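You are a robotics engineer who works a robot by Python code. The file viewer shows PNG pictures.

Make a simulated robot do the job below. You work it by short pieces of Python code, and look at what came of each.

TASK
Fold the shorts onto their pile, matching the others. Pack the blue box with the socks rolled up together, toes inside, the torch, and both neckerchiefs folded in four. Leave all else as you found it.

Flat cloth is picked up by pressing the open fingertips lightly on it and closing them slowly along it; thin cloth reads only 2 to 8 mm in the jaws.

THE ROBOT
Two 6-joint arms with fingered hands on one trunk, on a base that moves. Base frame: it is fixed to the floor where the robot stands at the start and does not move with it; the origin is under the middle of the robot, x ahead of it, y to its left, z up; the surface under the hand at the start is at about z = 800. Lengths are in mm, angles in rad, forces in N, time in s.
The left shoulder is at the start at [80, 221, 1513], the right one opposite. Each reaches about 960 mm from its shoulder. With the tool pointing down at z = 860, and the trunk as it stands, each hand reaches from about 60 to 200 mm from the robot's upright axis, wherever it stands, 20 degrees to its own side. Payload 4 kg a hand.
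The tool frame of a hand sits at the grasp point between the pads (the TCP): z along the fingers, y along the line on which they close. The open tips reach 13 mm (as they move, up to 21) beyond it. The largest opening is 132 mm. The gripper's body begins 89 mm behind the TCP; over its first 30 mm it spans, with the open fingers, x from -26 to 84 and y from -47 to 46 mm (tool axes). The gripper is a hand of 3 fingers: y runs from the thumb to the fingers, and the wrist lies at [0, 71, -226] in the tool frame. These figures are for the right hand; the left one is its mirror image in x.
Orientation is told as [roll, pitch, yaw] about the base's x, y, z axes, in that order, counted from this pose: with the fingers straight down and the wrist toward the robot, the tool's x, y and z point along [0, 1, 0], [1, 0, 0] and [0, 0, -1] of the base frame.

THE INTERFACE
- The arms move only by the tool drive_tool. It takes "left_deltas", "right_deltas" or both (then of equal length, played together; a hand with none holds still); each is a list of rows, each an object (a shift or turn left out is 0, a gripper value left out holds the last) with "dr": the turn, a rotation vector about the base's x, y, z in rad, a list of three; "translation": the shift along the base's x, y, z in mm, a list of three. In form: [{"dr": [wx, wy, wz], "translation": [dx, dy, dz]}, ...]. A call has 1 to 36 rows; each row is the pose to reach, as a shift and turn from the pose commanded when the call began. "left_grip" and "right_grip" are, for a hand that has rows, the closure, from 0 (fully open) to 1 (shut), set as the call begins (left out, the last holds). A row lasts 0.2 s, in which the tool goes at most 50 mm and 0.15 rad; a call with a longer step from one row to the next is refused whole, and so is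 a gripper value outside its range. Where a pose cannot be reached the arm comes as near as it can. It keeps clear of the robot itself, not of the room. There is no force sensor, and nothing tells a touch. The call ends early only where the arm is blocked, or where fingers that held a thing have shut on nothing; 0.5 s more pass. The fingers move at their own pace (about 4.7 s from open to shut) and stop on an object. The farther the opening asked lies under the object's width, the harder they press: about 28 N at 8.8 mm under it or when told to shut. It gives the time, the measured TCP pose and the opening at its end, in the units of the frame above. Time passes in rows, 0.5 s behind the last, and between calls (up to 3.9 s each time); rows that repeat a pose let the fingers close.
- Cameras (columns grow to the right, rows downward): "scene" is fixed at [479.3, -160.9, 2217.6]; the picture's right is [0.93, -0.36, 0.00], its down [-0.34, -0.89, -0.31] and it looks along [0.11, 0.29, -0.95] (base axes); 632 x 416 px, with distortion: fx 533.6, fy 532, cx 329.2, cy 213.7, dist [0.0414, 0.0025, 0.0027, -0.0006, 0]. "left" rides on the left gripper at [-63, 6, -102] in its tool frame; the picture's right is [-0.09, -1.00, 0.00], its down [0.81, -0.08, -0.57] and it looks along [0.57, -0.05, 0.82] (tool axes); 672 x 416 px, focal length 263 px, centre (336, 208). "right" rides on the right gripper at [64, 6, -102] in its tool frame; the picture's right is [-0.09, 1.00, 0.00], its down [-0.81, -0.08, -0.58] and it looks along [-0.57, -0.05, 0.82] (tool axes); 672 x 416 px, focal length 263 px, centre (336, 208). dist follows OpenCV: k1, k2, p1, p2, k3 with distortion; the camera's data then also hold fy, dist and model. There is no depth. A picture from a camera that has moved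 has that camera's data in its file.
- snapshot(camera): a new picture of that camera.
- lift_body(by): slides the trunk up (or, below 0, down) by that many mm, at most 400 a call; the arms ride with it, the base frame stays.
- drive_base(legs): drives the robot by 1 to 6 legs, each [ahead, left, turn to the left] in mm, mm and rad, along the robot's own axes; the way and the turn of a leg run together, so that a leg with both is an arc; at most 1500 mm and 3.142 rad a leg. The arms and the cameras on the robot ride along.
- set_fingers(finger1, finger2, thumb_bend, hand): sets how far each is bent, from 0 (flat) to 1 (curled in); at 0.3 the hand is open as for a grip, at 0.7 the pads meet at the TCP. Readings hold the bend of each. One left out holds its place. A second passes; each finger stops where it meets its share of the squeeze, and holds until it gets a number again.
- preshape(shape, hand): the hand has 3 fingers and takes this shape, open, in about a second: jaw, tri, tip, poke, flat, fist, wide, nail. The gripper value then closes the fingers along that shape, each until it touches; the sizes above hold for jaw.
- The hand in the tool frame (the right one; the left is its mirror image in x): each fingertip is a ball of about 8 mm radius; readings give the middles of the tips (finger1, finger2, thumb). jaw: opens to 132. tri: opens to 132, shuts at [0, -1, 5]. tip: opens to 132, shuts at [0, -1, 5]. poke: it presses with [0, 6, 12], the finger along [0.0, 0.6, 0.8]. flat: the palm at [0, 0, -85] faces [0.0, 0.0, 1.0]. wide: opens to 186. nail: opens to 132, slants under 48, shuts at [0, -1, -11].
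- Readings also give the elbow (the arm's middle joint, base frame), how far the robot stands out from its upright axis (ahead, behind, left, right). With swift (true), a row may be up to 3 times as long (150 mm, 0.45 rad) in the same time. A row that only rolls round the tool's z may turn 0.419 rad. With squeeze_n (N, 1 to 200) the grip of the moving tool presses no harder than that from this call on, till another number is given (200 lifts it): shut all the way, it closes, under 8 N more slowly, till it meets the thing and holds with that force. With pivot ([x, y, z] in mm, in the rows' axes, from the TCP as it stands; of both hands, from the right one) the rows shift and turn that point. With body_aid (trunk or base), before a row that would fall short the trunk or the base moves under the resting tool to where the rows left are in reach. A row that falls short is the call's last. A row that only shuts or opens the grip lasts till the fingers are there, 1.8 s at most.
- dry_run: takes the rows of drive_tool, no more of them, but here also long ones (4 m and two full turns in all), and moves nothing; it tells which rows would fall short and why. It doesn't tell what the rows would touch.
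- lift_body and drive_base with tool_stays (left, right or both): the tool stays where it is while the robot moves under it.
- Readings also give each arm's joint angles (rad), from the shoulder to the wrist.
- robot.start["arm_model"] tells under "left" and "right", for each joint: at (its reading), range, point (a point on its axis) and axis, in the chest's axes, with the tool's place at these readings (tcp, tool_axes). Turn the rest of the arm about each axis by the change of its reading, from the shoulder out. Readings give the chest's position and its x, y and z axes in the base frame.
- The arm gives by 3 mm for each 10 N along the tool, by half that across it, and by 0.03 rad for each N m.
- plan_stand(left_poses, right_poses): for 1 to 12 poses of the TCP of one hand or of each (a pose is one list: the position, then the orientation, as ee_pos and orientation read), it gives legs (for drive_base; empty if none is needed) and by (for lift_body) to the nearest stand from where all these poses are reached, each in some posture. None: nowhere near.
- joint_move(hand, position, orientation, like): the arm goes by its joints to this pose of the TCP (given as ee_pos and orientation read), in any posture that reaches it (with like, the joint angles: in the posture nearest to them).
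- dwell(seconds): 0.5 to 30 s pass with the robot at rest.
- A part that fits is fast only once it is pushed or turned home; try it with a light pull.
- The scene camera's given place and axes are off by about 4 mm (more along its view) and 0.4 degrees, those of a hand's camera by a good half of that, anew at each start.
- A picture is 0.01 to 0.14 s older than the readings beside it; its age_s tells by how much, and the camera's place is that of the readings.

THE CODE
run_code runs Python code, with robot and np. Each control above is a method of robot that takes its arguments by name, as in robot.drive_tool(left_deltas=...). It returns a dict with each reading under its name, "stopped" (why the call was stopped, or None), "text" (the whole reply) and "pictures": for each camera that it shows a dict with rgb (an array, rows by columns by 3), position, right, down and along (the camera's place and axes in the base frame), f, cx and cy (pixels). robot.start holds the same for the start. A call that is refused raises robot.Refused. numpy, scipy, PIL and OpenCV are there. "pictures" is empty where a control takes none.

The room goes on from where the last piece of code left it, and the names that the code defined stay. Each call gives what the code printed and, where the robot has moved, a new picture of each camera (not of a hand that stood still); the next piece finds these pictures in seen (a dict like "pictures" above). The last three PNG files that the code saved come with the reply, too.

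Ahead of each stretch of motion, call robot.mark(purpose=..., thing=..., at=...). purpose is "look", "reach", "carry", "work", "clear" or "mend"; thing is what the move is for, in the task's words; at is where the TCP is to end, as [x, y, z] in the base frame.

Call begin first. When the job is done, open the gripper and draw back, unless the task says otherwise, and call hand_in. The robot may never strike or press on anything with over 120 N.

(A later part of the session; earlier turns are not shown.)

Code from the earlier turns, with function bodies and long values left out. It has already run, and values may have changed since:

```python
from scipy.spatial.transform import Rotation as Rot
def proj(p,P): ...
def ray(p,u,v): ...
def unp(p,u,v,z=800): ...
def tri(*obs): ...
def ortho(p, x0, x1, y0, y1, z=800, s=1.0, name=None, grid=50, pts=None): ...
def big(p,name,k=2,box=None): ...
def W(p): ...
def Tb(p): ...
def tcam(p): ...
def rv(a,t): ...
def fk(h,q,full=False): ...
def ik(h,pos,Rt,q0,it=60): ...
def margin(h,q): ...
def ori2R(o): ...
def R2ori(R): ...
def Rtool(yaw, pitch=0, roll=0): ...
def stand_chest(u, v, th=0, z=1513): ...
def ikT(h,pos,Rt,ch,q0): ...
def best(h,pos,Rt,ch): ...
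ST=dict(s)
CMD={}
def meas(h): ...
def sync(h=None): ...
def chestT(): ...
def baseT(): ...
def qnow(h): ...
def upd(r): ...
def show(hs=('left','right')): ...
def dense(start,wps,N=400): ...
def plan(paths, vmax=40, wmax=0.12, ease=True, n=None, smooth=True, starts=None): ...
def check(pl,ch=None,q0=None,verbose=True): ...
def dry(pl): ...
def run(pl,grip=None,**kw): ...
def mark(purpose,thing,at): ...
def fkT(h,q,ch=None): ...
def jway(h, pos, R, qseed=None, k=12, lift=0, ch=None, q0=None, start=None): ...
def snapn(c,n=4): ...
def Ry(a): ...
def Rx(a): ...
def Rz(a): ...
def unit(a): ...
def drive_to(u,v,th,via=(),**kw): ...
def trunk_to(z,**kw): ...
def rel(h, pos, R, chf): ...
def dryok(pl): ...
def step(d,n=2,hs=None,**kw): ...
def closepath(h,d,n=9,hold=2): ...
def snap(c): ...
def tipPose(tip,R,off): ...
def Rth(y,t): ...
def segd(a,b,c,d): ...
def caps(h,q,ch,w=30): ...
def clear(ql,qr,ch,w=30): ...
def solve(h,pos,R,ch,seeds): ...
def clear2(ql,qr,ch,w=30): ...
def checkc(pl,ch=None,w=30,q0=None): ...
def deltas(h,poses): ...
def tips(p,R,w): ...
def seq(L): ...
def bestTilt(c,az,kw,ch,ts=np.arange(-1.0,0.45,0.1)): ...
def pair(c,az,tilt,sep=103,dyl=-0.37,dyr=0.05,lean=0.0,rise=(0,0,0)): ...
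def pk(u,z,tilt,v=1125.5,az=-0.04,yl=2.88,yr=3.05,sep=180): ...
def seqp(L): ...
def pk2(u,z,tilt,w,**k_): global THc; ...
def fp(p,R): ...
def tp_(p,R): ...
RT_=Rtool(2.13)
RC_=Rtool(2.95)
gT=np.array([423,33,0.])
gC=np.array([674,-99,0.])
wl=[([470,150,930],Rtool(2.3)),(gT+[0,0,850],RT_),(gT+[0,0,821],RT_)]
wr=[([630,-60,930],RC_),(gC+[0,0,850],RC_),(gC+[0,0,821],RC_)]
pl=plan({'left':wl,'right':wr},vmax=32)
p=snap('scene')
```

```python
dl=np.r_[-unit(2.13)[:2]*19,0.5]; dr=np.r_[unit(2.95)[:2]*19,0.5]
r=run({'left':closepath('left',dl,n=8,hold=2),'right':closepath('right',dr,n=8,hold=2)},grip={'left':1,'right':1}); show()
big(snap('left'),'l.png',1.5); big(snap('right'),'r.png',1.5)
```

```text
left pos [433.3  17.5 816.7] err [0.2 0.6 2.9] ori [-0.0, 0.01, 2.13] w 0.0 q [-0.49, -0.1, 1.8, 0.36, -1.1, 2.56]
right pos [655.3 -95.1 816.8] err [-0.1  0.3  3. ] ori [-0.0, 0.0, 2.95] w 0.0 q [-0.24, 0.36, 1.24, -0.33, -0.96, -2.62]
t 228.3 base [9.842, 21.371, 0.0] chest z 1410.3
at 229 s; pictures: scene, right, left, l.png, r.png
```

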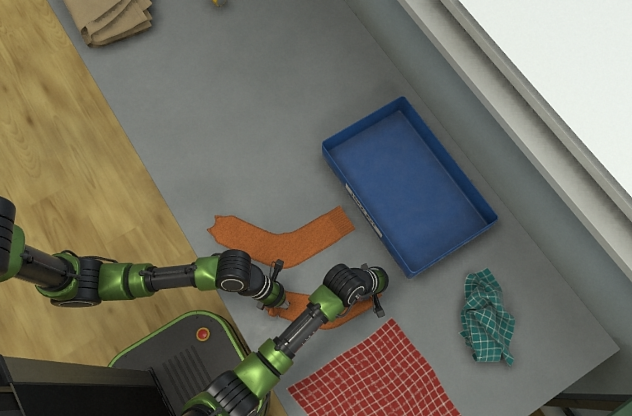

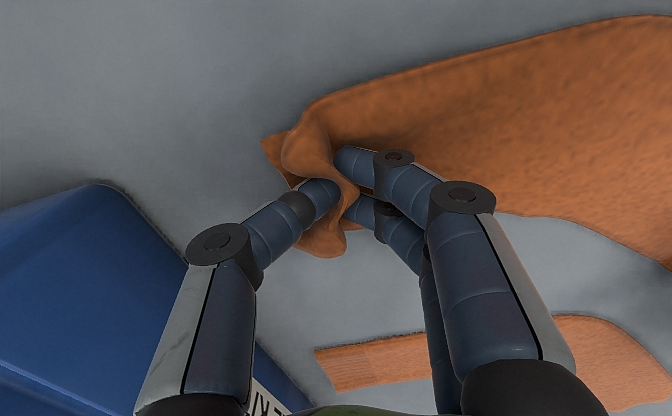

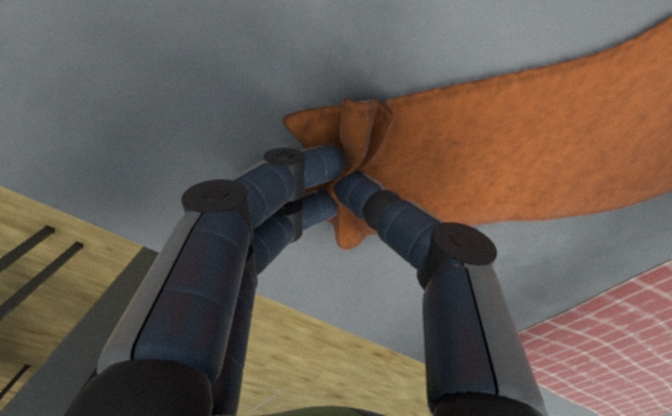

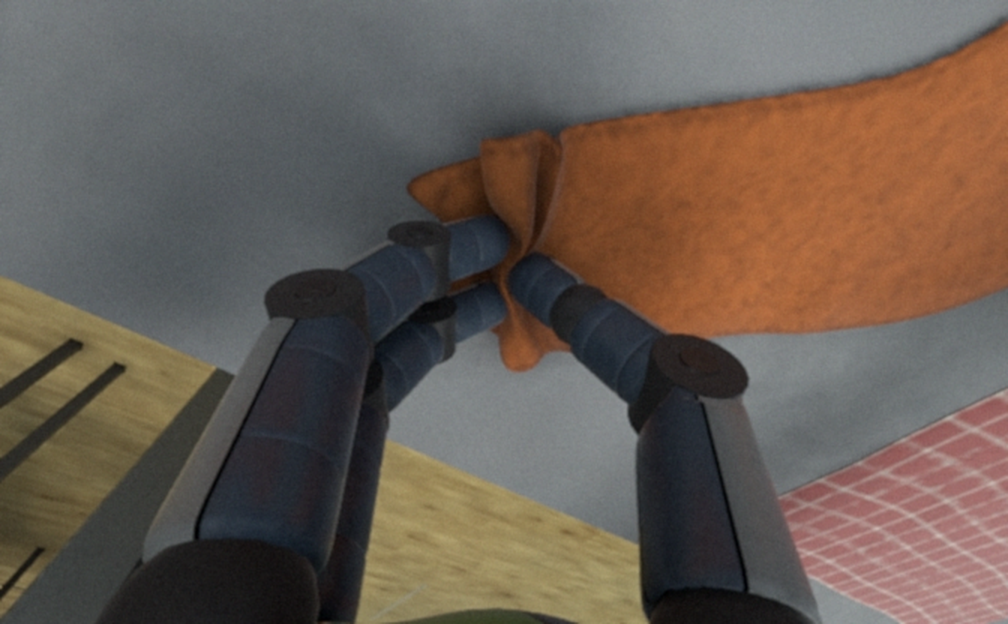

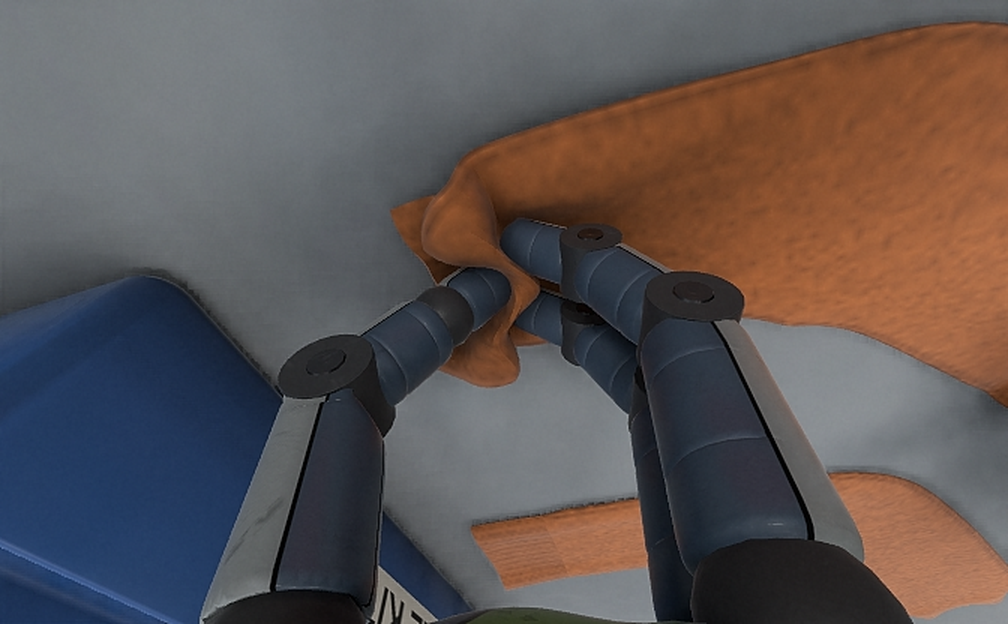

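```python
pL0,RL0=CMD['left']; pR0,RR0=CMD['right']
mark('carry','socks',pL0+[-15,150,125])
pl=plan({'left':[(pL0+[0,0,25],RL0),(pL0+[-8,20,95],RL0),(pL0+[-20,130,135],RL0)],'right':[(pR0+[0,0,25],RR0),(pR0+[-8,20,95],RR0),(pR0+[-22,125,135],RR0)]},vmax=25)
print(len(pl['left'])); check(pl); 
try: checkc(pl)
except Exception as e: print(e)
print(dryok(pl))
```

```text
11
left rows 11 min margin 0.31 at 10 max dq 0.07 err 0.0000 q end [-0.12, -0.16, 2.26, 0.52, -1.61, 2.41] low elbow [  86.9  242.  1033.8]
right rows 11 min margin 0.33 at 3 max dq 0.07 err 0.0000 q end [-0.47, 0.47, 1.45, -0.41, -1.35, -2.51] low elbow [ 250.3 -159.5 1075.1]
clear (63, 'hand', 'fore', 4)
True
at 229 s; pictures: scene
```

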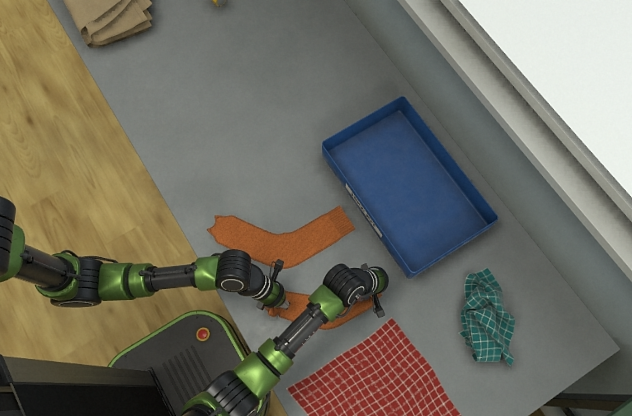

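```python
r=run(pl); show()
pS=snap('scene'); big(pS,'s.png',4,(170,170,430,370)); big(snap('left'),'l.png',1.5); big(snap('right'),'r.png',1.5)
```

```text
left pos [413.6 148.2 948.7] err [ 0.5  1.3 -0.1] ori [-0.0, 0.0, 2.13] w 0.0 q [-0.12, -0.18, 2.28, 0.52, -1.61, 2.4]
right pos [633.6  29.9 948.3] err [ 0.2  0.3 -0.5] ori [-0.0, 0.0, 2.95] w 0.0 q [-0.48, 0.45, 1.48, -0.42, -1.36, -2.51]
t 231.7 base [9.842, 21.371, 0.0] chest z 1410.3
at 232 s; pictures: scene, right, left, s.png, l.png, r.png
```

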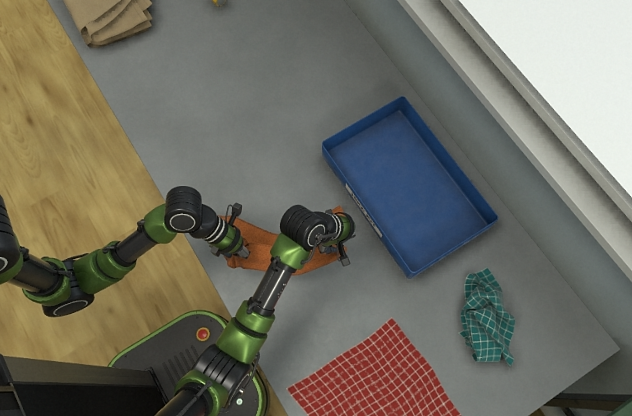

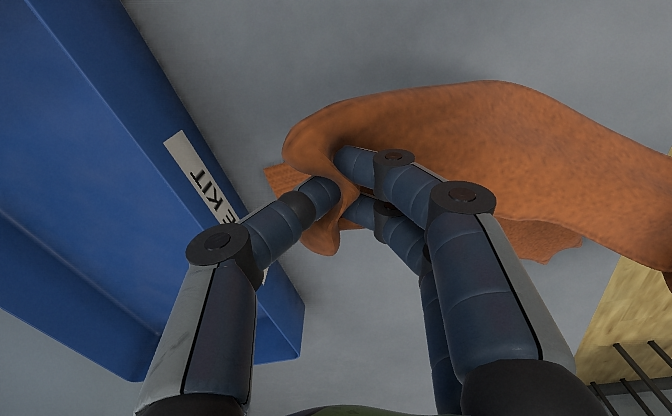

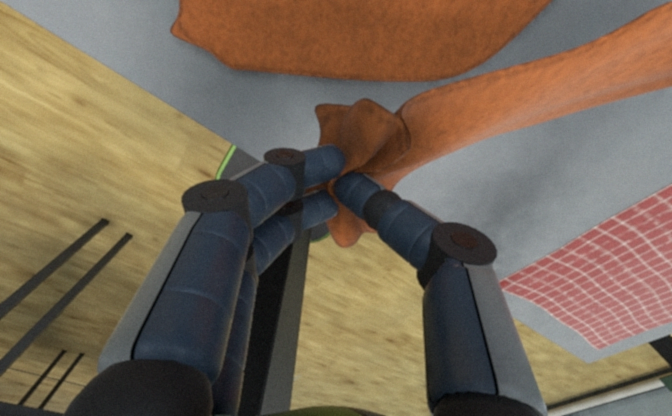

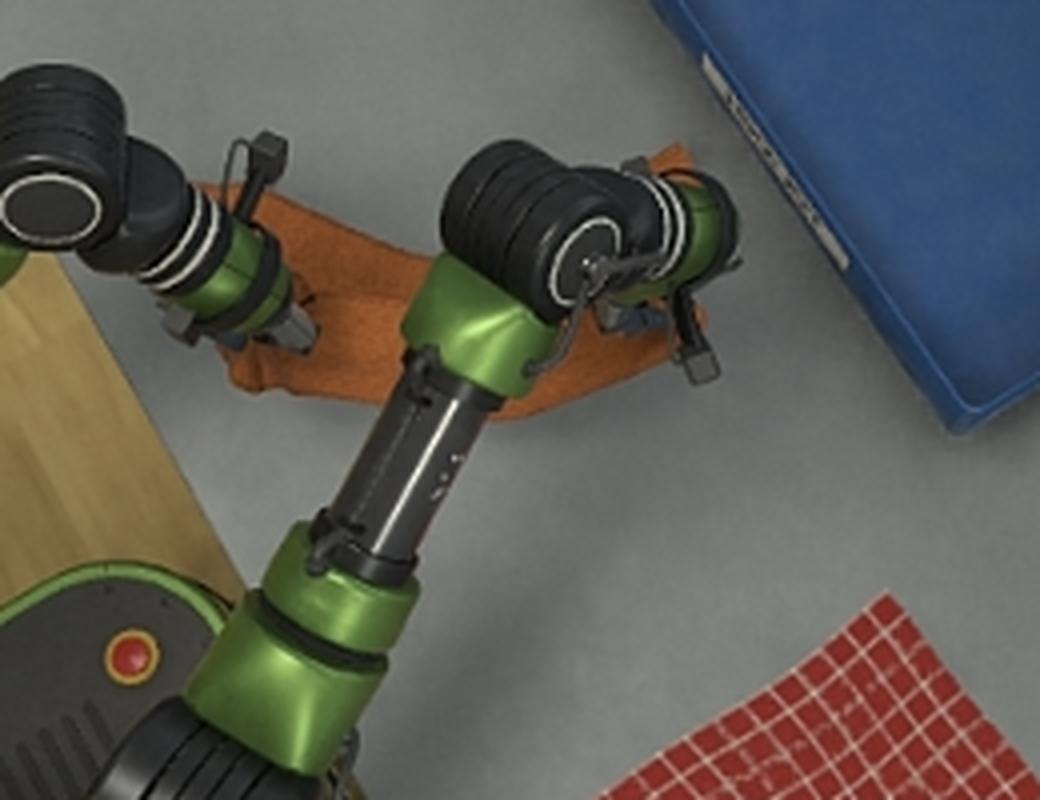

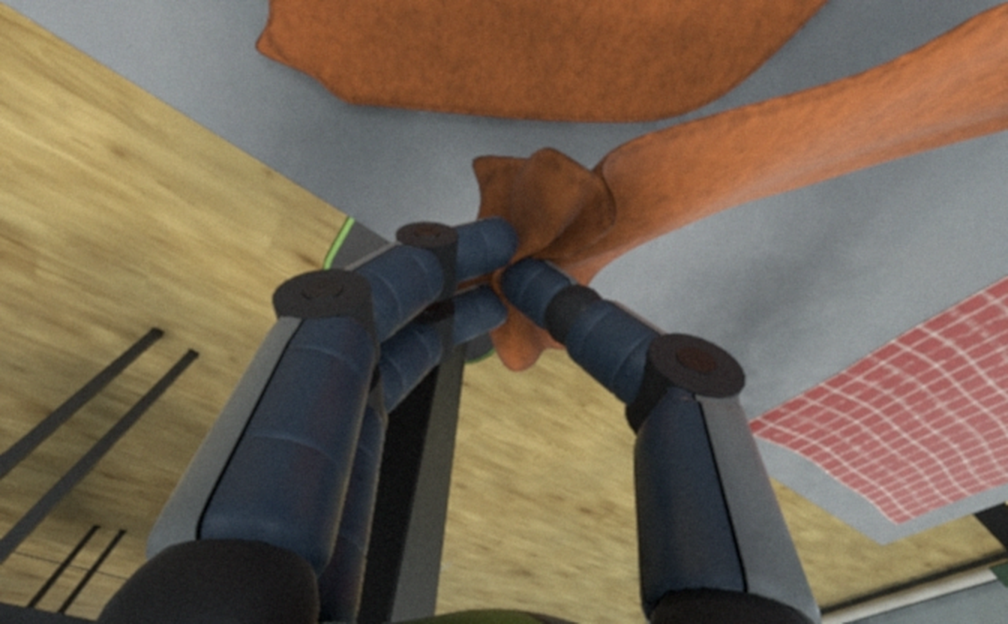

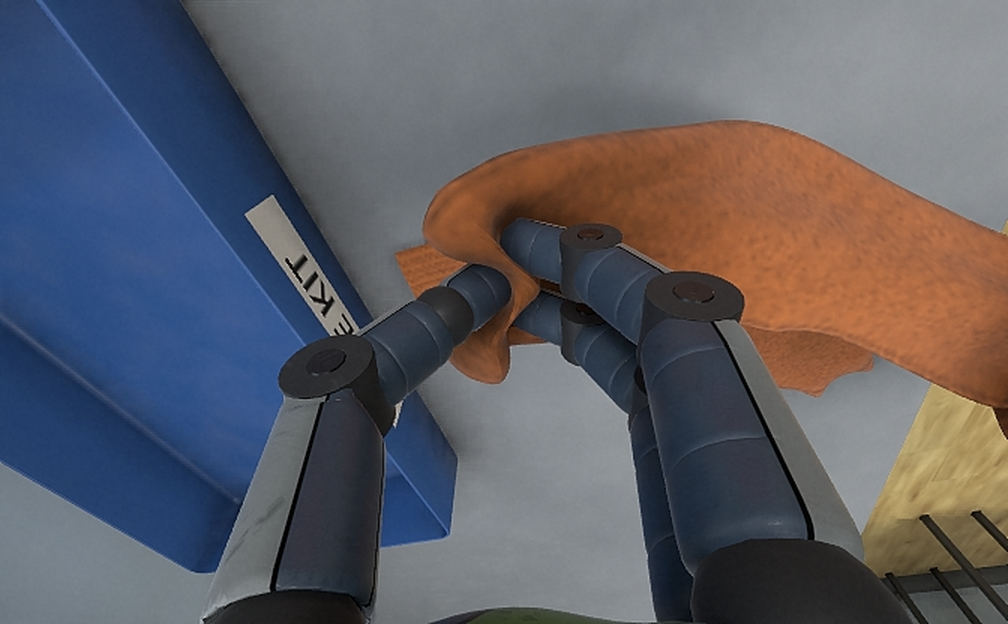

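```python
pr=snap('right'); pl_=snap('left')
print(tri((pS,293,275),(pr,497,81)))
for z in (860,880,900,920): print(z,unp(pS,293,275,z),unp(pr,497,81,z))
```

```text
(array([509.3,  37.3, 831.8]), [0.08974025828756924, 0.25708780762688266])
860 [507.9  31.5 860. ] [523.   28.2 860. ]
880 [506.9  27.3 880. ] [532.8  21.9 880. ]
900 [505.8  23.2 900. ] [542.5  15.6 900. ]
920 [504.8  19.  920. ] [552.3   9.3 920. ]
at 232 s; pictures: none, as the robot has not moved
```

```python
pL1=CMD['left'][0].copy(); pR1=CMD['right'][0].copy()
fL=pL0+[0,214,0]; fR=pR0+[-4,204,0]; fL[2]=fR[2]=824
mark('carry','socks',fL)
pl=plan({'left':[(pL1+[0,32,-12],RL0),(pL1+[3,44,-36],RL0),(pL1+[14,69,-80],RL0),(fL,RL0)],'right':[(pR1+[0,32,-12],RR0),(pR1+[3,43,-36],RR0),(pR1+[12,65,-80],RR0),(fR,RR0)]},vmax=14)
print(len(pl['left'])); check(pl); checkc(pl); assert dryok(pl)
r=run(pl); show()
pS=snap('scene'); big(pS,'s.png',4,(170,150,430,350)); big(snap('left'),'l.png',1.5); big(snap('right'),'r.png',1.5)
```

```text
14
left rows 14 min margin 0.30 at 0 max dq 0.04 err 0.0001 q end [0.16, -0.19, 1.91, 0.64, -1.44, 1.98] low elbow [  62.8  245.  1034.4]
right rows 14 min margin 0.50 at 0 max dq 0.07 err 0.0000 q end [-0.58, 0.65, 0.77, -0.57, -0.97, -2.16] low elbow [ 266.8 -105.7 1093.8]
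clear (85, 'hand', 'fore', 0)
left pos [434.1 232.2 823.8] err [ 1.   1.3 -0.2] ori [-0.0, 0.0, 2.13] w 0.0 q [0.16, -0.2, 1.92, 0.64, -1.44, 1.97]
right pos [651.3 108.9 823.2] err [-0.   0.3 -0.8] ori [-0.0, 0.0, 2.95] w 0.0 q [-0.58, 0.63, 0.82, -0.57, -0.98, -2.16]
t 235.2 base [9.842, 21.371, 0.0] chest z 1410.3
at 235 s; pictures: scene, right, left, s.png, l.png, r.png
```

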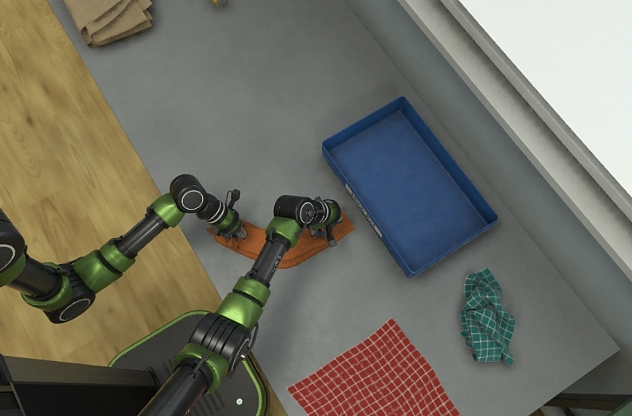

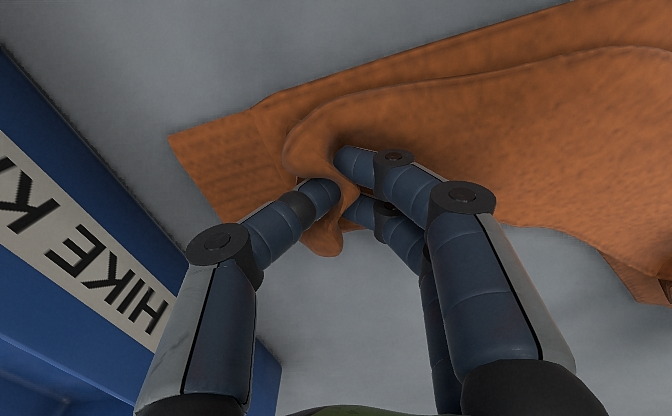

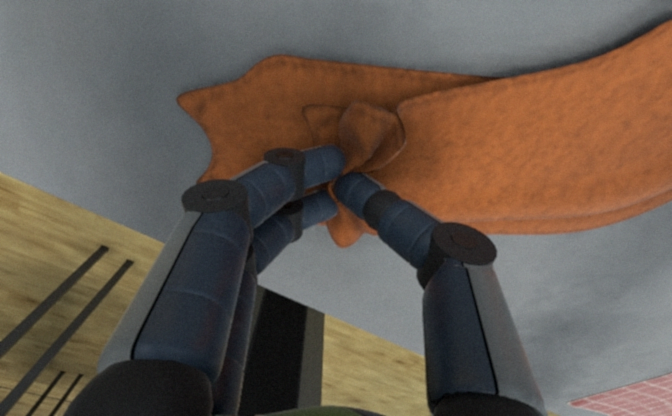

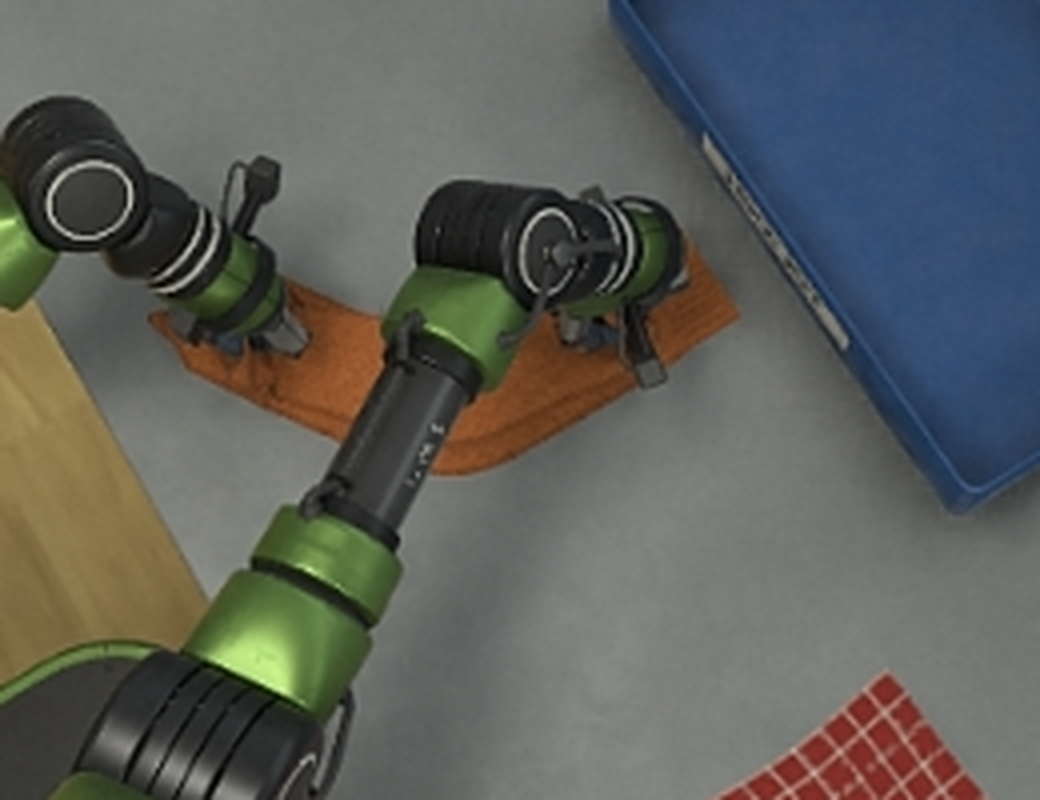

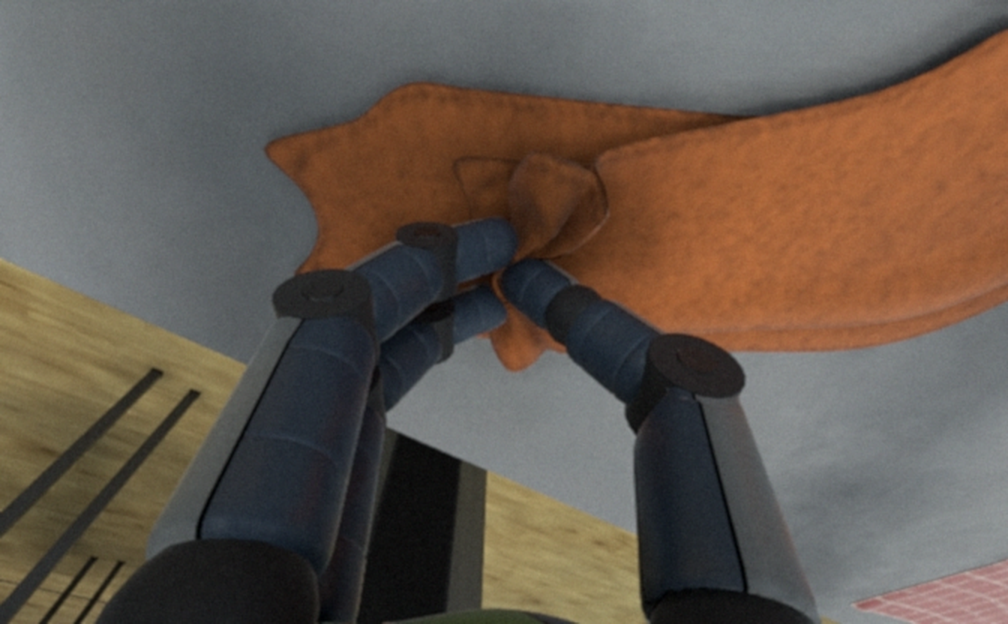

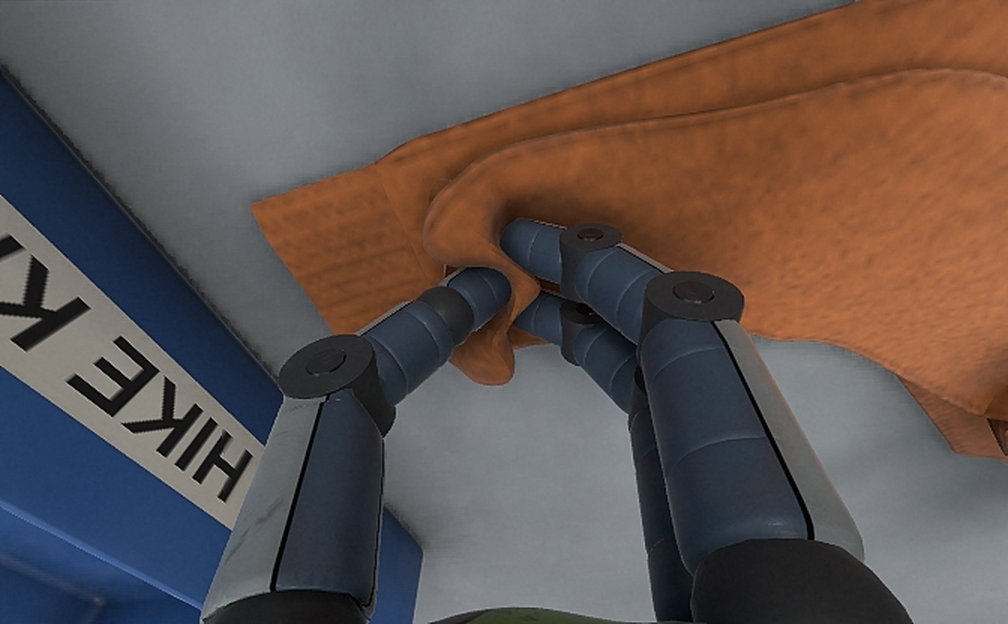

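```python
def Rroll(az,th,flip=False,lean=0):
    d=np.array([np.cos(az),np.sin(az),0]); a=np.cross([0,0,1],d)
    return Rot.from_rotvec(a*th).as_matrix()@Rot.from_rotvec(d*lean).as_matrix()@Rtool(az+(0 if flip else np.pi))
def tiltrange(h,P,az,ch,flip=False,m=0.08,lean=0):
    mg,q0=best(h,P,Rroll(az,0,flip,lean),ch)
    if mg<m: return None
    out=[]
    for sg in(-1,1):
        q=q0; last=0
        for t in np.arange(5,95,5):
            q2,n=ikT(h,P,Rroll(az,sg*np.radians(t),flip,lean),ch,q)
            if n>2e-3 or margin(h,q2)<m or np.abs(q2-q).max()>0.5: break
            q=q2; last=t
        out.append(sg*last)
    return tuple(int(x) for x in out)
azF=np.radians(-58)
for (u,v,th,z) in [(10,21,0,1410),(10,21,0,1330),(10,21,0,1500),(-60,21,0,1410),(-60,-150,0,1410),(0,-250,0,1410),(0,200,0,1410),(60,-200,0.6,1410),(60,-350,0.8,1410),(100,-400,0.9,1400)]:
    ch=stand_chest(u,v,th,z); s=''
    for h in('left','right'):
        s+=' | '+h[0]
        for fl in(False,True):
            s+=' %s'%[tiltrange(h,np.array(P,float),az,ch,fl) for P,az in(([430,230,830],azF),([510,120,835],azF/2),([600,105,840],0),([700,105,840],0))]
    print((u,v,th,z),s)
```

```text
(10, 21, 0, 1410)  | l [(-70, 90), (-85, 15), (-85, 40), (-75, 20)] [None, None, None, None] | r [(-15, 85), (-60, 55), (-75, 30), (-60, 5)] [(-50, 50), (-90, 10), None, None]
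(10, 21, 0, 1330)  | l [(-85, 35), (-85, 5), (-90, 45), (-80, 25)] [None, None, None, None] | r [None, (-80, 70), (-90, 35), (-80, 15)] [(-65, 70), None, None, None]
(10, 21, 0, 1500)  | l [(-65, 70), (-75, 20), (-70, 30), (-55, 5)] [None, None, None, None] | r [None, (-40, 35), (-55, 15), None] [(-30, 25), (-70, 0), None, None]
(-60, 21, 0, 1410)  | l [(-80, 75), (-85, 40), (-75, 25), (-65, 0)] [None, None, None, None] | r [(-5, 70), (-50, 35), (-65, 10), None] [(-40, 35), (-85, 0), None, None]
(-60, -150, 0, 1410)  | l [(-55, 85), (-85, 50), None, None] [(-90, 5), None, None, None] | r [None, None, None, None] [None, None, None, None]
(0, -250, 0, 1410)  | l [(-20, 90), (-85, 65), (-85, 35), (-70, 15)] [(-90, 45), None, None, None] | r [None, None, None, None] [None, None, None, None]
(0, 200, 0, 1410)  | l [(-90, 70), None, (-75, 25), (-60, 0)] [None, None, None, None] | r [(-20, 90), (-85, 65), (-80, 30), (-70, 15)] [(-90, 40), None, None, None]
(60, -200, 0.6, 1410)  | l [(-55, 80), (-80, 45), None, None] [(-90, 25), None, None, None] | r [None, (-40, 75), (-70, 40), (-60, 20)] [(-30, 60), (-75, 40), (-90, 5), None]
(60, -350, 0.8, 1410)  | l [(-10, 55), (-55, 25), (-65, 0), None] [(-45, 20), None, None, None] | r [None, (-5, 50), (-40, 15), None] [None, (-40, 15), None, None]
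(100, -400, 0.9, 1400)  | l [None, (-50, 25), (-60, 0), None] [(-30, 20), None, None, None] | r [None, None, (-35, 20), None] [None, (-30, 20), None, None]
at 235 s; pictures: none, as the robot has not moved
```

```python
mark('clear','socks',CMD['right'][0]+[20,-4,-6])
pL,RL=CMD['left']; pR,RR=CMD['right']
step({'left':[0,0,817.8-pL[2]],'right':[0,0,817.8-pR[2]]},n=1); show()
dl=np.r_[unit(2.13)[:2]*24,0]; dr=np.r_[-unit(2.95)[:2]*24,0]
pL,RL=CMD['left']; pR,RR=CMD['right']
def openpath(h,d,n=8,lag=2,hold=1):
    p,R=CMD[h]; return [(p+np.array(d,float)*np.clip((i+1-lag)/n,0,1),R) for i in range(lag+n+hold)]
r=run({'left':openpath('left',dl,n=9,lag=1),'right':openpath('right',dr,n=9,lag=1)},grip={'left':0.60,'right':0.60}); show()
big(snap('left'),'l.png',1.5); big(snap('right'),'r.png',1.5)
```

```text
left pos [433.1 231.8 818.8] err [0.  0.9 1. ] ori [-0.0, 0.0, 2.13] w 0.0 q [0.16, -0.2, 1.91, 0.64, -1.42, 1.96]
right pos [652.1 109.1 818.7] err [0.7 0.5 0.9] ori [-0.0, 0.0, 2.95] w 0.0 q [-0.58, 0.64, 0.78, -0.58, -0.96, -2.15]
t 235.9 base [9.842, 21.371, 0.0] chest z 1410.4
left pos [421.2 251.7 818.6] err [0.9 0.5 0.8] ori [-0.0, 0.01, 2.13] w 19.5 q [0.24, -0.22, 1.93, 0.66, -1.46, 1.9]
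right pos [674.8 104.5 817.7] err [-0.1  0.5 -0.1] ori [-0.0, 0.0, 2.95] w 25.0 q [-0.56, 0.74, 0.61, -0.6, -0.88, -2.12]
t 238.9 base [9.842, 21.371, 0.0] chest z 1410.3
at 239 s; pictures: scene, right, left, l.png, r.png
```

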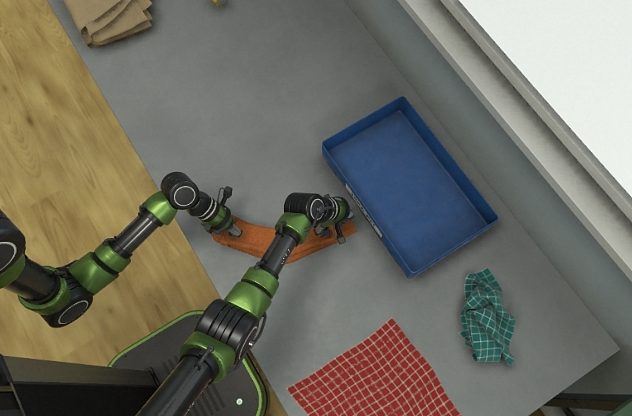

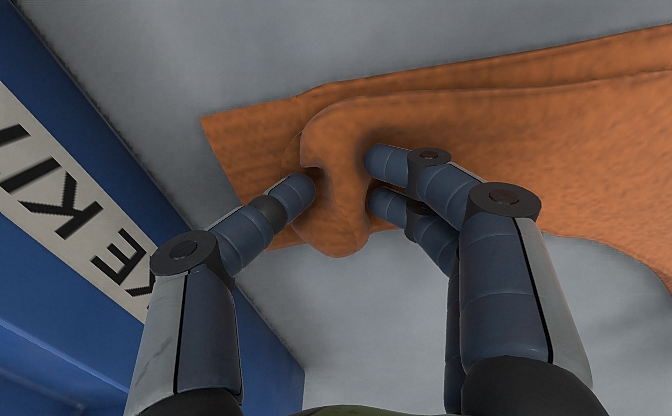

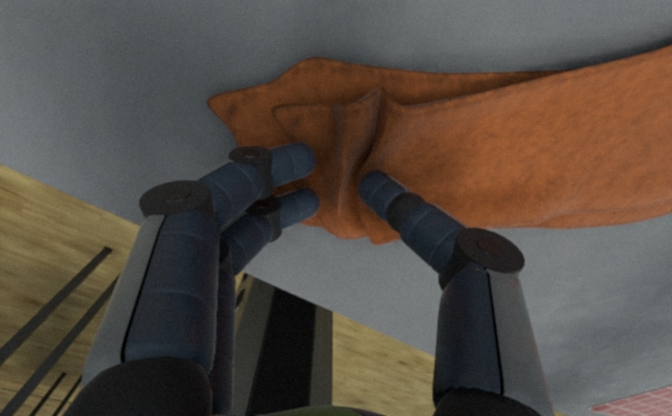

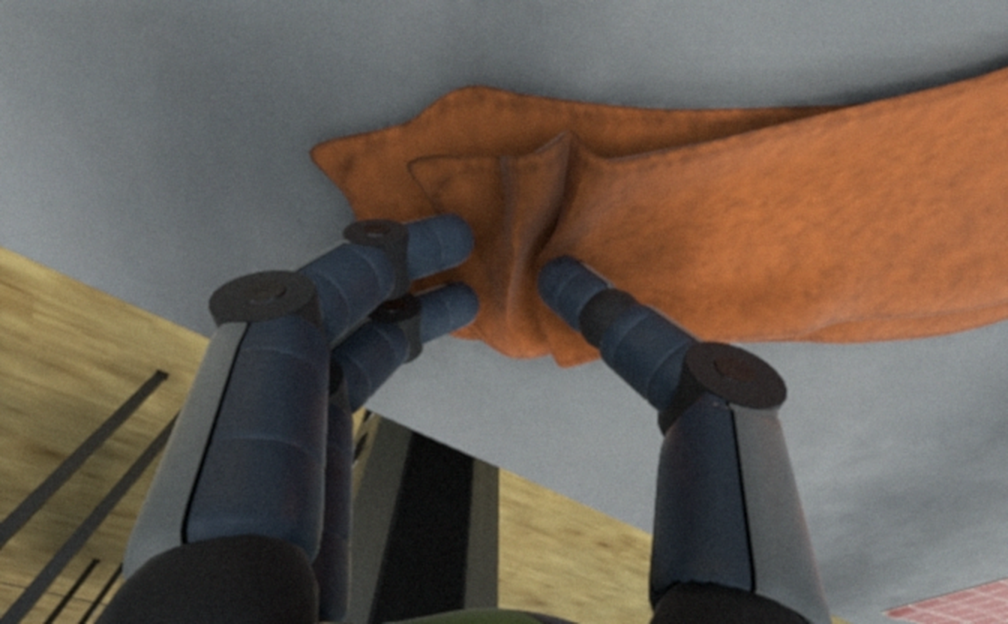

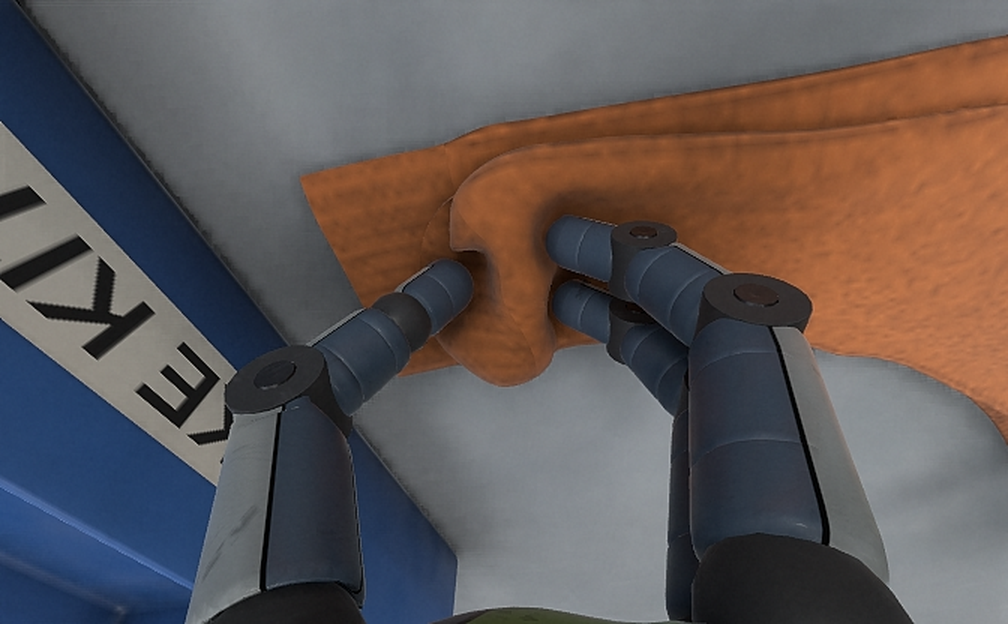

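```python
pS=snap('scene'); show()
pl_=snap('left'); pr=snap('right'); big(pl_,'l.png',1.5); big(pr,'r.png',1.5); big(pS,'s.png',4,(170,150,430,350))
print({k:v for k,v in ST.items() if 'bend' in k or 'tip' in k})
```

```text
left pos [421.2 251.7 818.6] err [0.9 0.5 0.8] ori [-0.0, 0.01, 2.13] w 19.5 q [0.24, -0.22, 1.93, 0.66, -1.46, 1.9]
right pos [674.8 104.5 817.7] err [-0.1  0.5 -0.1] ori [-0.0, 0.0, 2.95] w 25.0 q [-0.56, 0.74, 0.61, -0.6, -0.88, -2.12]
t 238.9 base [9.842, 21.371, 0.0] chest z 1410.3
{'left_bend': [0.64, 0.66, 0.64], 'left_fingertips': [[-11.9, 18.2, 5.5], [12.5, 15.2, 5.2], [-0.2, -19.3, 3.9]], 'right_bend': [0.63, 0.62, 0.63], 'right_fingertips': [[13.2, 20.4, 4.7], [-12.3, 22.5, 5.9], [0.0, -20.6, 3.6]]}
at 239 s; pictures: l.png, r.png, s.png
```

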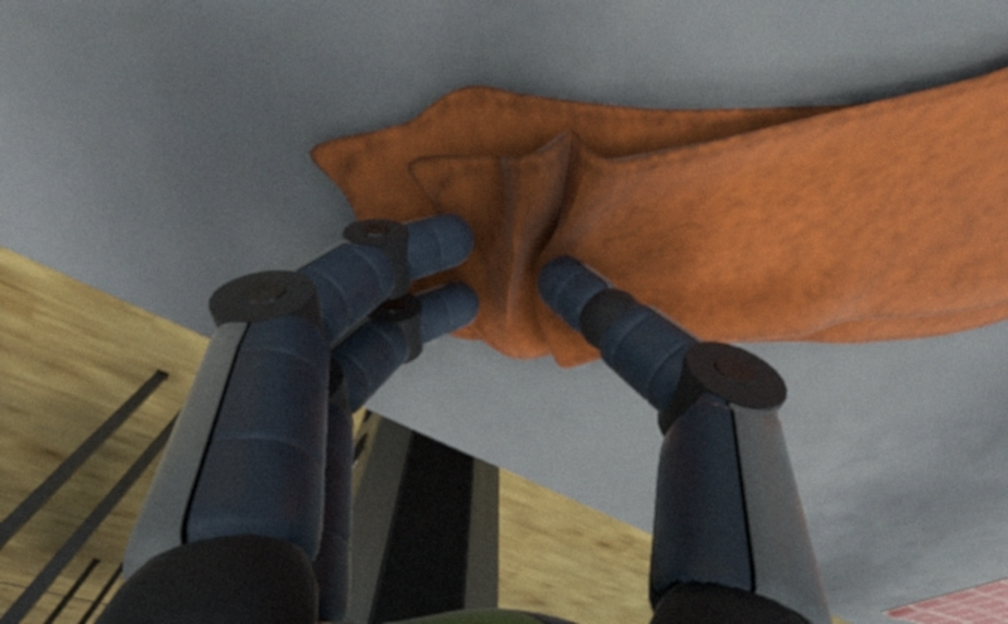

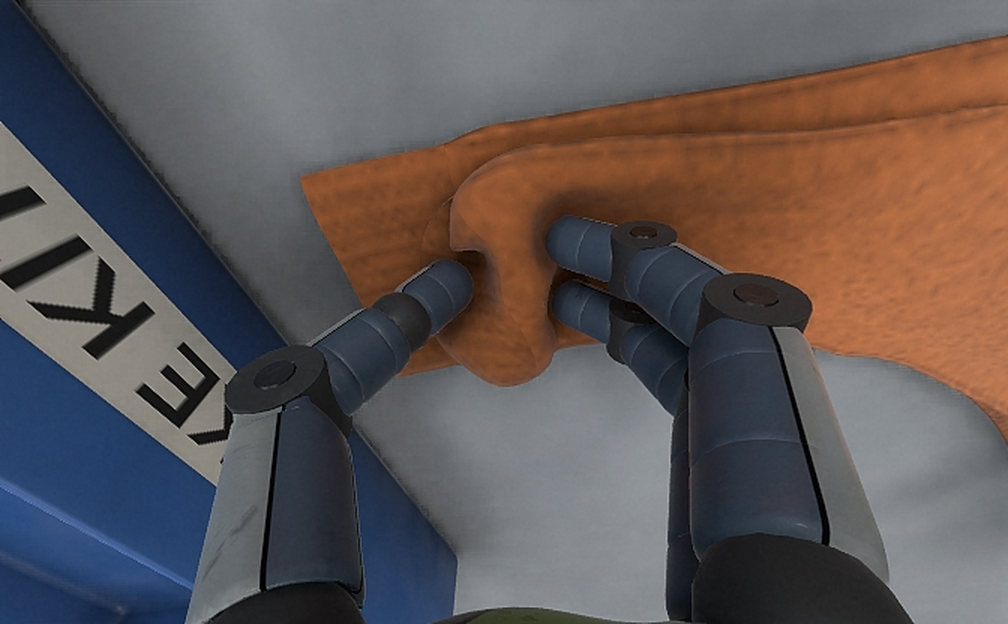

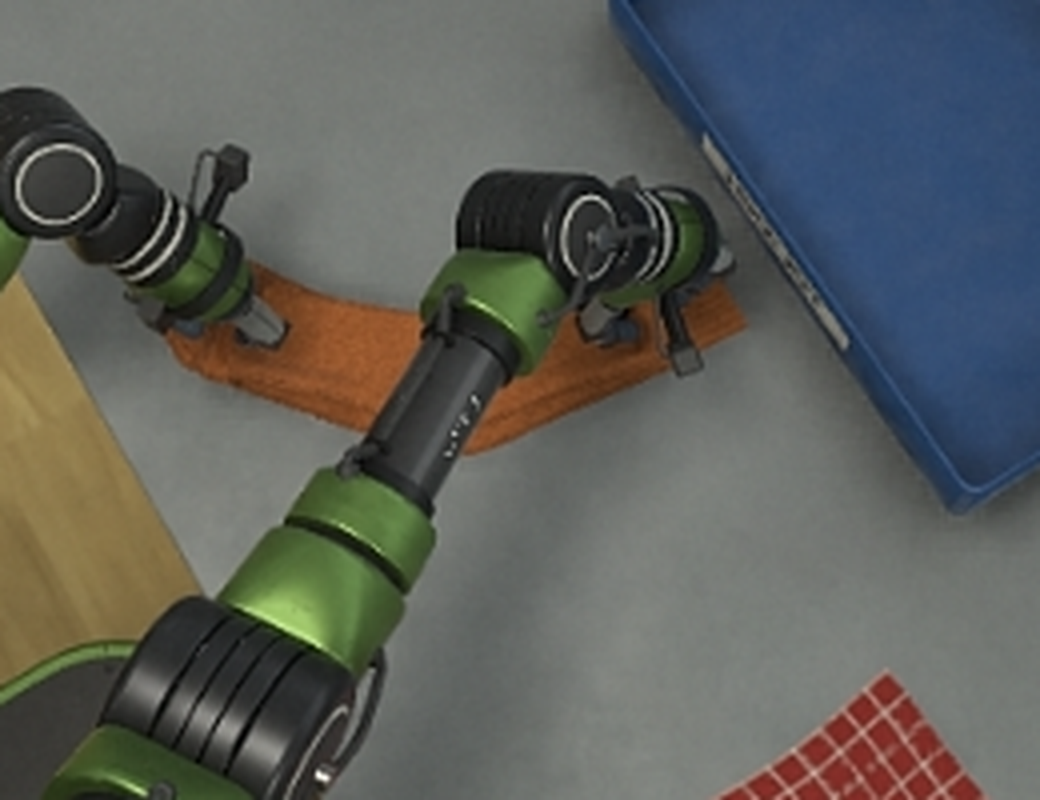

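```python
def toolpt(h,pic,u,v,x):
    p,R=meas(h); o=R.T@(np.array(pic['position'])-p); d=R.T@ray(pic,u,v) if np.ndim(ray(pic,u,v))==1 else None
    t=(x-o[0])/d[0]; return o+t*d
for nm,(u,v),x in [('thumb tip',(566,282),0),('thumb DIP',(610,316),-8),('thumb PIP',(735,372),-11),('f tip',(450,238),-12),('f DIP',(375,232),-20),('f PIP',(263,295),-23),('thumb base',(720,620),-11),('f base',(200,570),-23)]:
    print(nm,toolpt('left',pl_,u/1.5,v/1.5,x))
```

```text
thumb tip [  0.  -21.1   7.9]
thumb DIP [ -8.  -27.1 -21.3]
thumb PIP [-11.  -48.  -42.8]
f tip [-12.   16.7   8. ]
f DIP [-20.   33.8  -9.4]
f PIP [-23.   43.4 -45. ]
thumb base [-11.  -24.7 -85.9]
f base [-23.   28.2 -87.4]
at 239 s; pictures: none, as the robot has not moved
```

```python
pL,RL=CMD['left']; pR,RR=CMD['right']
park=np.array([500,-190,965.])
mark('clear','socks',park)
plR=plan({'right':[(pR+[0,0,18],RR),(pR+[-15,-15,70],RR),(park,Rtool(2.8))]},vmax=40)['right']
n=len(plR)
plL=[(pL+np.array([0,0,12.])*min(1,(i+1)/2),RL) for i in range(n)]
pl={'left':plL,'right':plR}; check(pl); checkc(pl); assert dryok(pl)
run(pl,grip={'left':0.55,'right':0.55}); show()
pS=snap('scene'); pl_=snap('left'); big(pl_,'l.png',1.5)
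ortho(pS,330,800,0,400,z=804,s=2,name='o.png'); ortho(pl_,330,600,80,350,z=804,s=3,name='o2.png')
```

```text
left rows 12 min margin 0.51 at 1 max dq 0.02 err 0.0002 q end [0.23, -0.21, 1.94, 0.65, -1.49, 1.93] low elbow [  48.1  233.6 1035.7]
right rows 12 min margin 0.22 at 11 max dq 0.25 err 0.0002 q end [-0.1, 0.01, 2.13, -0.27, -1.5, -2.78] low elbow [ 127.2 -195.2 1036.2]
clear (146, 'hand', 'wrist', 0)
left pos [420.9 251.8 829.8] err [0.6 0.6 0. ] ori [-0.0, 0.0, 2.13] w 58.6 q [0.24, -0.22, 1.96, 0.66, -1.49, 1.92]
right pos [ 500.4 -190.3  964.4] err [ 0.4 -0.3 -0.6] ori [-0.0, 0.0, 2.81] w 58.4 q [-0.1, -0.0, 2.15, -0.27, -1.5, -2.78]
t 242.1 base [9.842, 21.371, 0.0] chest z 1410.3
at 242 s; pictures: scene, right, left, l.png, o.png, o2.png
```

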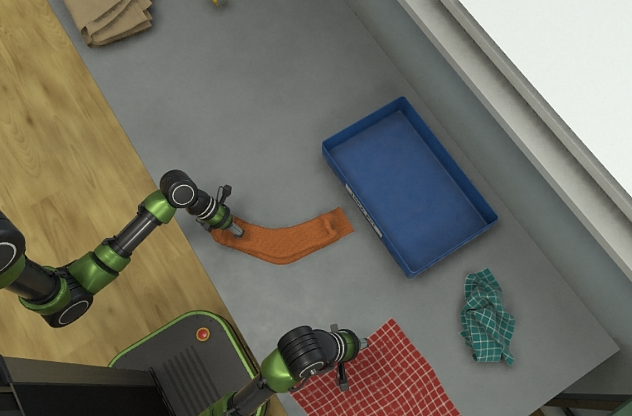

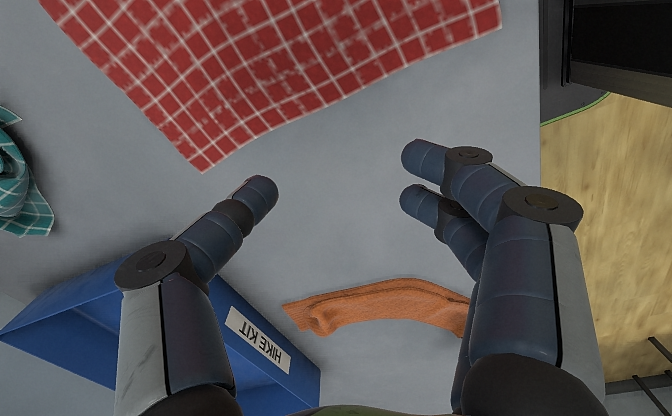

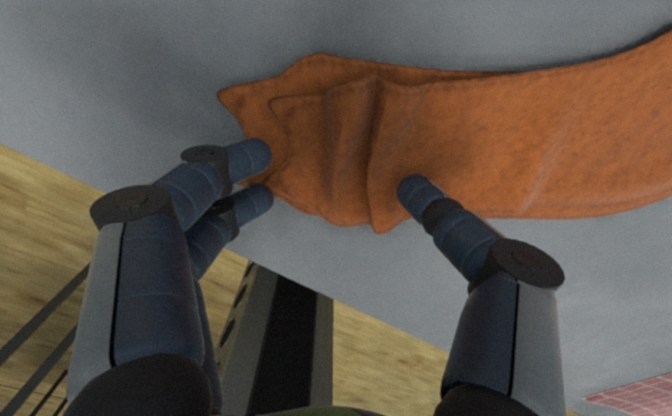

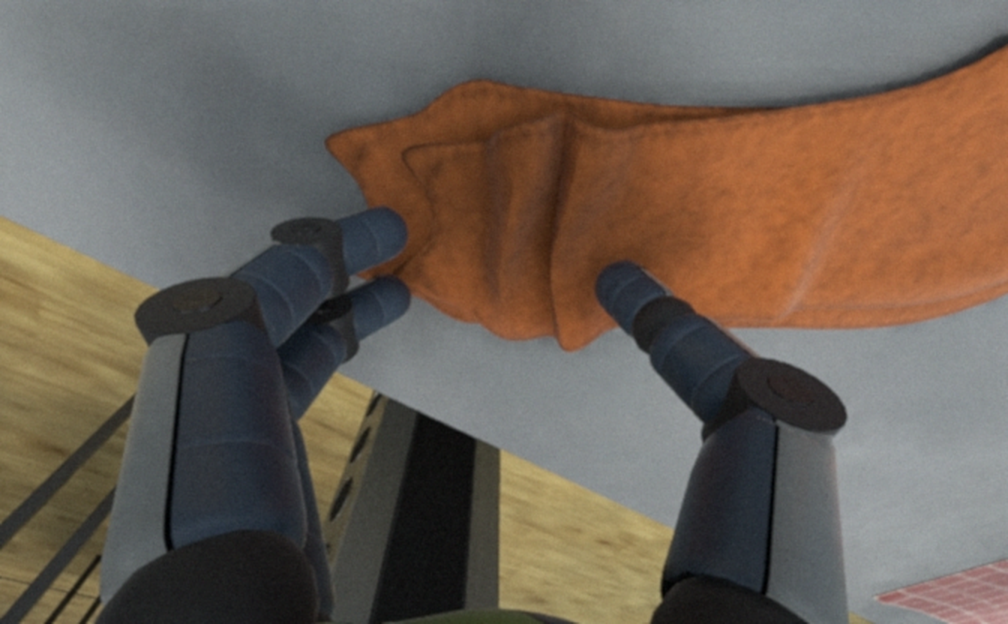

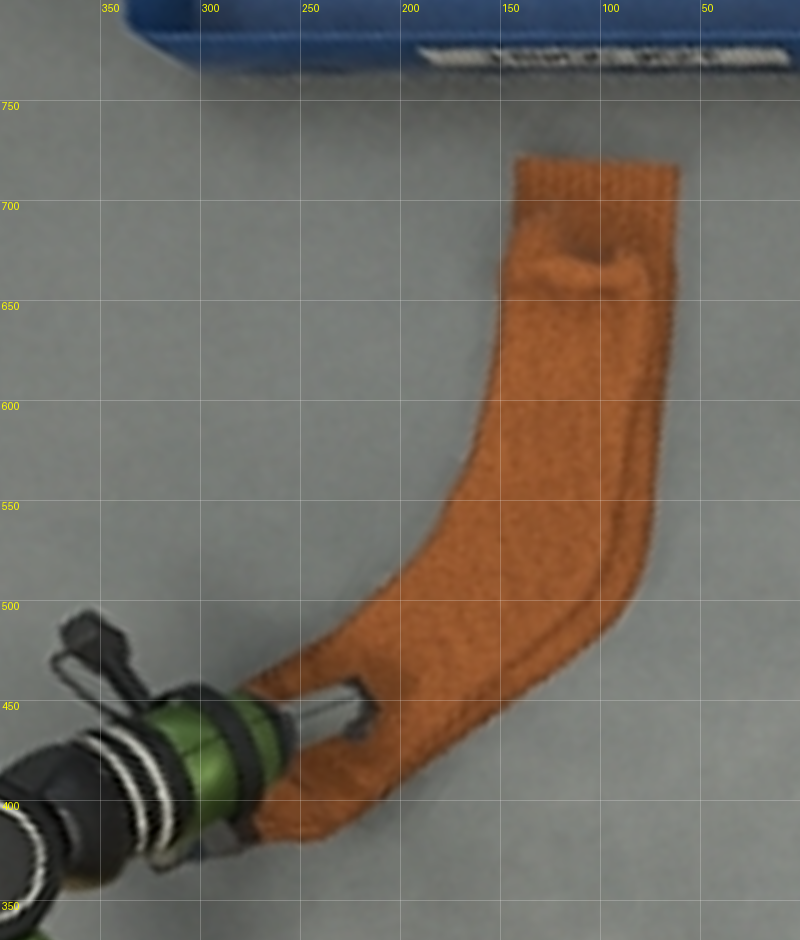

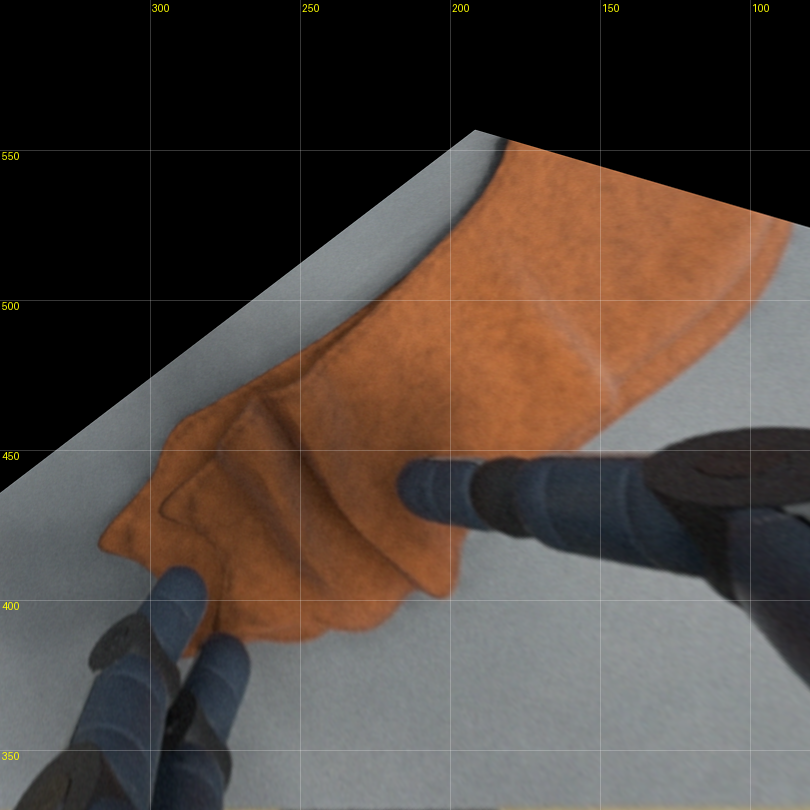

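```python
azF=np.radians(-57); dF=np.array([np.cos(azF),np.sin(azF),0])
Rg=Rroll(azF,np.radians(-1.5)); pg=np.array([421.5,261.5,815.3])
mark('reach','socks',pg)
pl=plan({'left':[(pg+[0,-1,7],Rg),(pg,Rg)]},vmax=6,n=4); run(pl,grip={'left':0.60}); show()
r=run({'left':closepath('left',dF*23+[0,0,1.2],n=9,hold=2)},grip={'left':1}); show()
big(snap('left'),'l.png',1.5)
```

```text
left pos [422.3 262.2 816.6] err [0.8 0.7 1.3] ori [-0.0, 0.03, 2.15] w 53.0 q [0.29, -0.22, 1.91, 0.7, -1.47, 1.87]
right pos [ 499.8 -190.7  964.7] err [-0.2 -0.7 -0.3] ori [0.0, 0.0, 2.8] w 58.4 q [-0.1, -0.0, 2.15, -0.27, -1.5, -2.78]
t 243.2 base [9.842, 21.371, 0.0] chest z 1410.3
left pos [434.8 242.4 817.8] err [0.8 0.2 1.3] ori [-0.0, 0.03, 2.15] w 0.7 q [0.22, -0.2, 1.9, 0.68, -1.43, 1.93]
right pos [ 499.9 -190.4  964.6] err [-0.1 -0.4 -0.4] ori [0.0, 0.0, 2.8] w 58.4 q [-0.1, -0.0, 2.15, -0.27, -1.5, -2.78]
t 246.0 base [9.842, 21.371, 0.0] chest z 1410.3
at 246 s; pictures: scene, left, l.png
```

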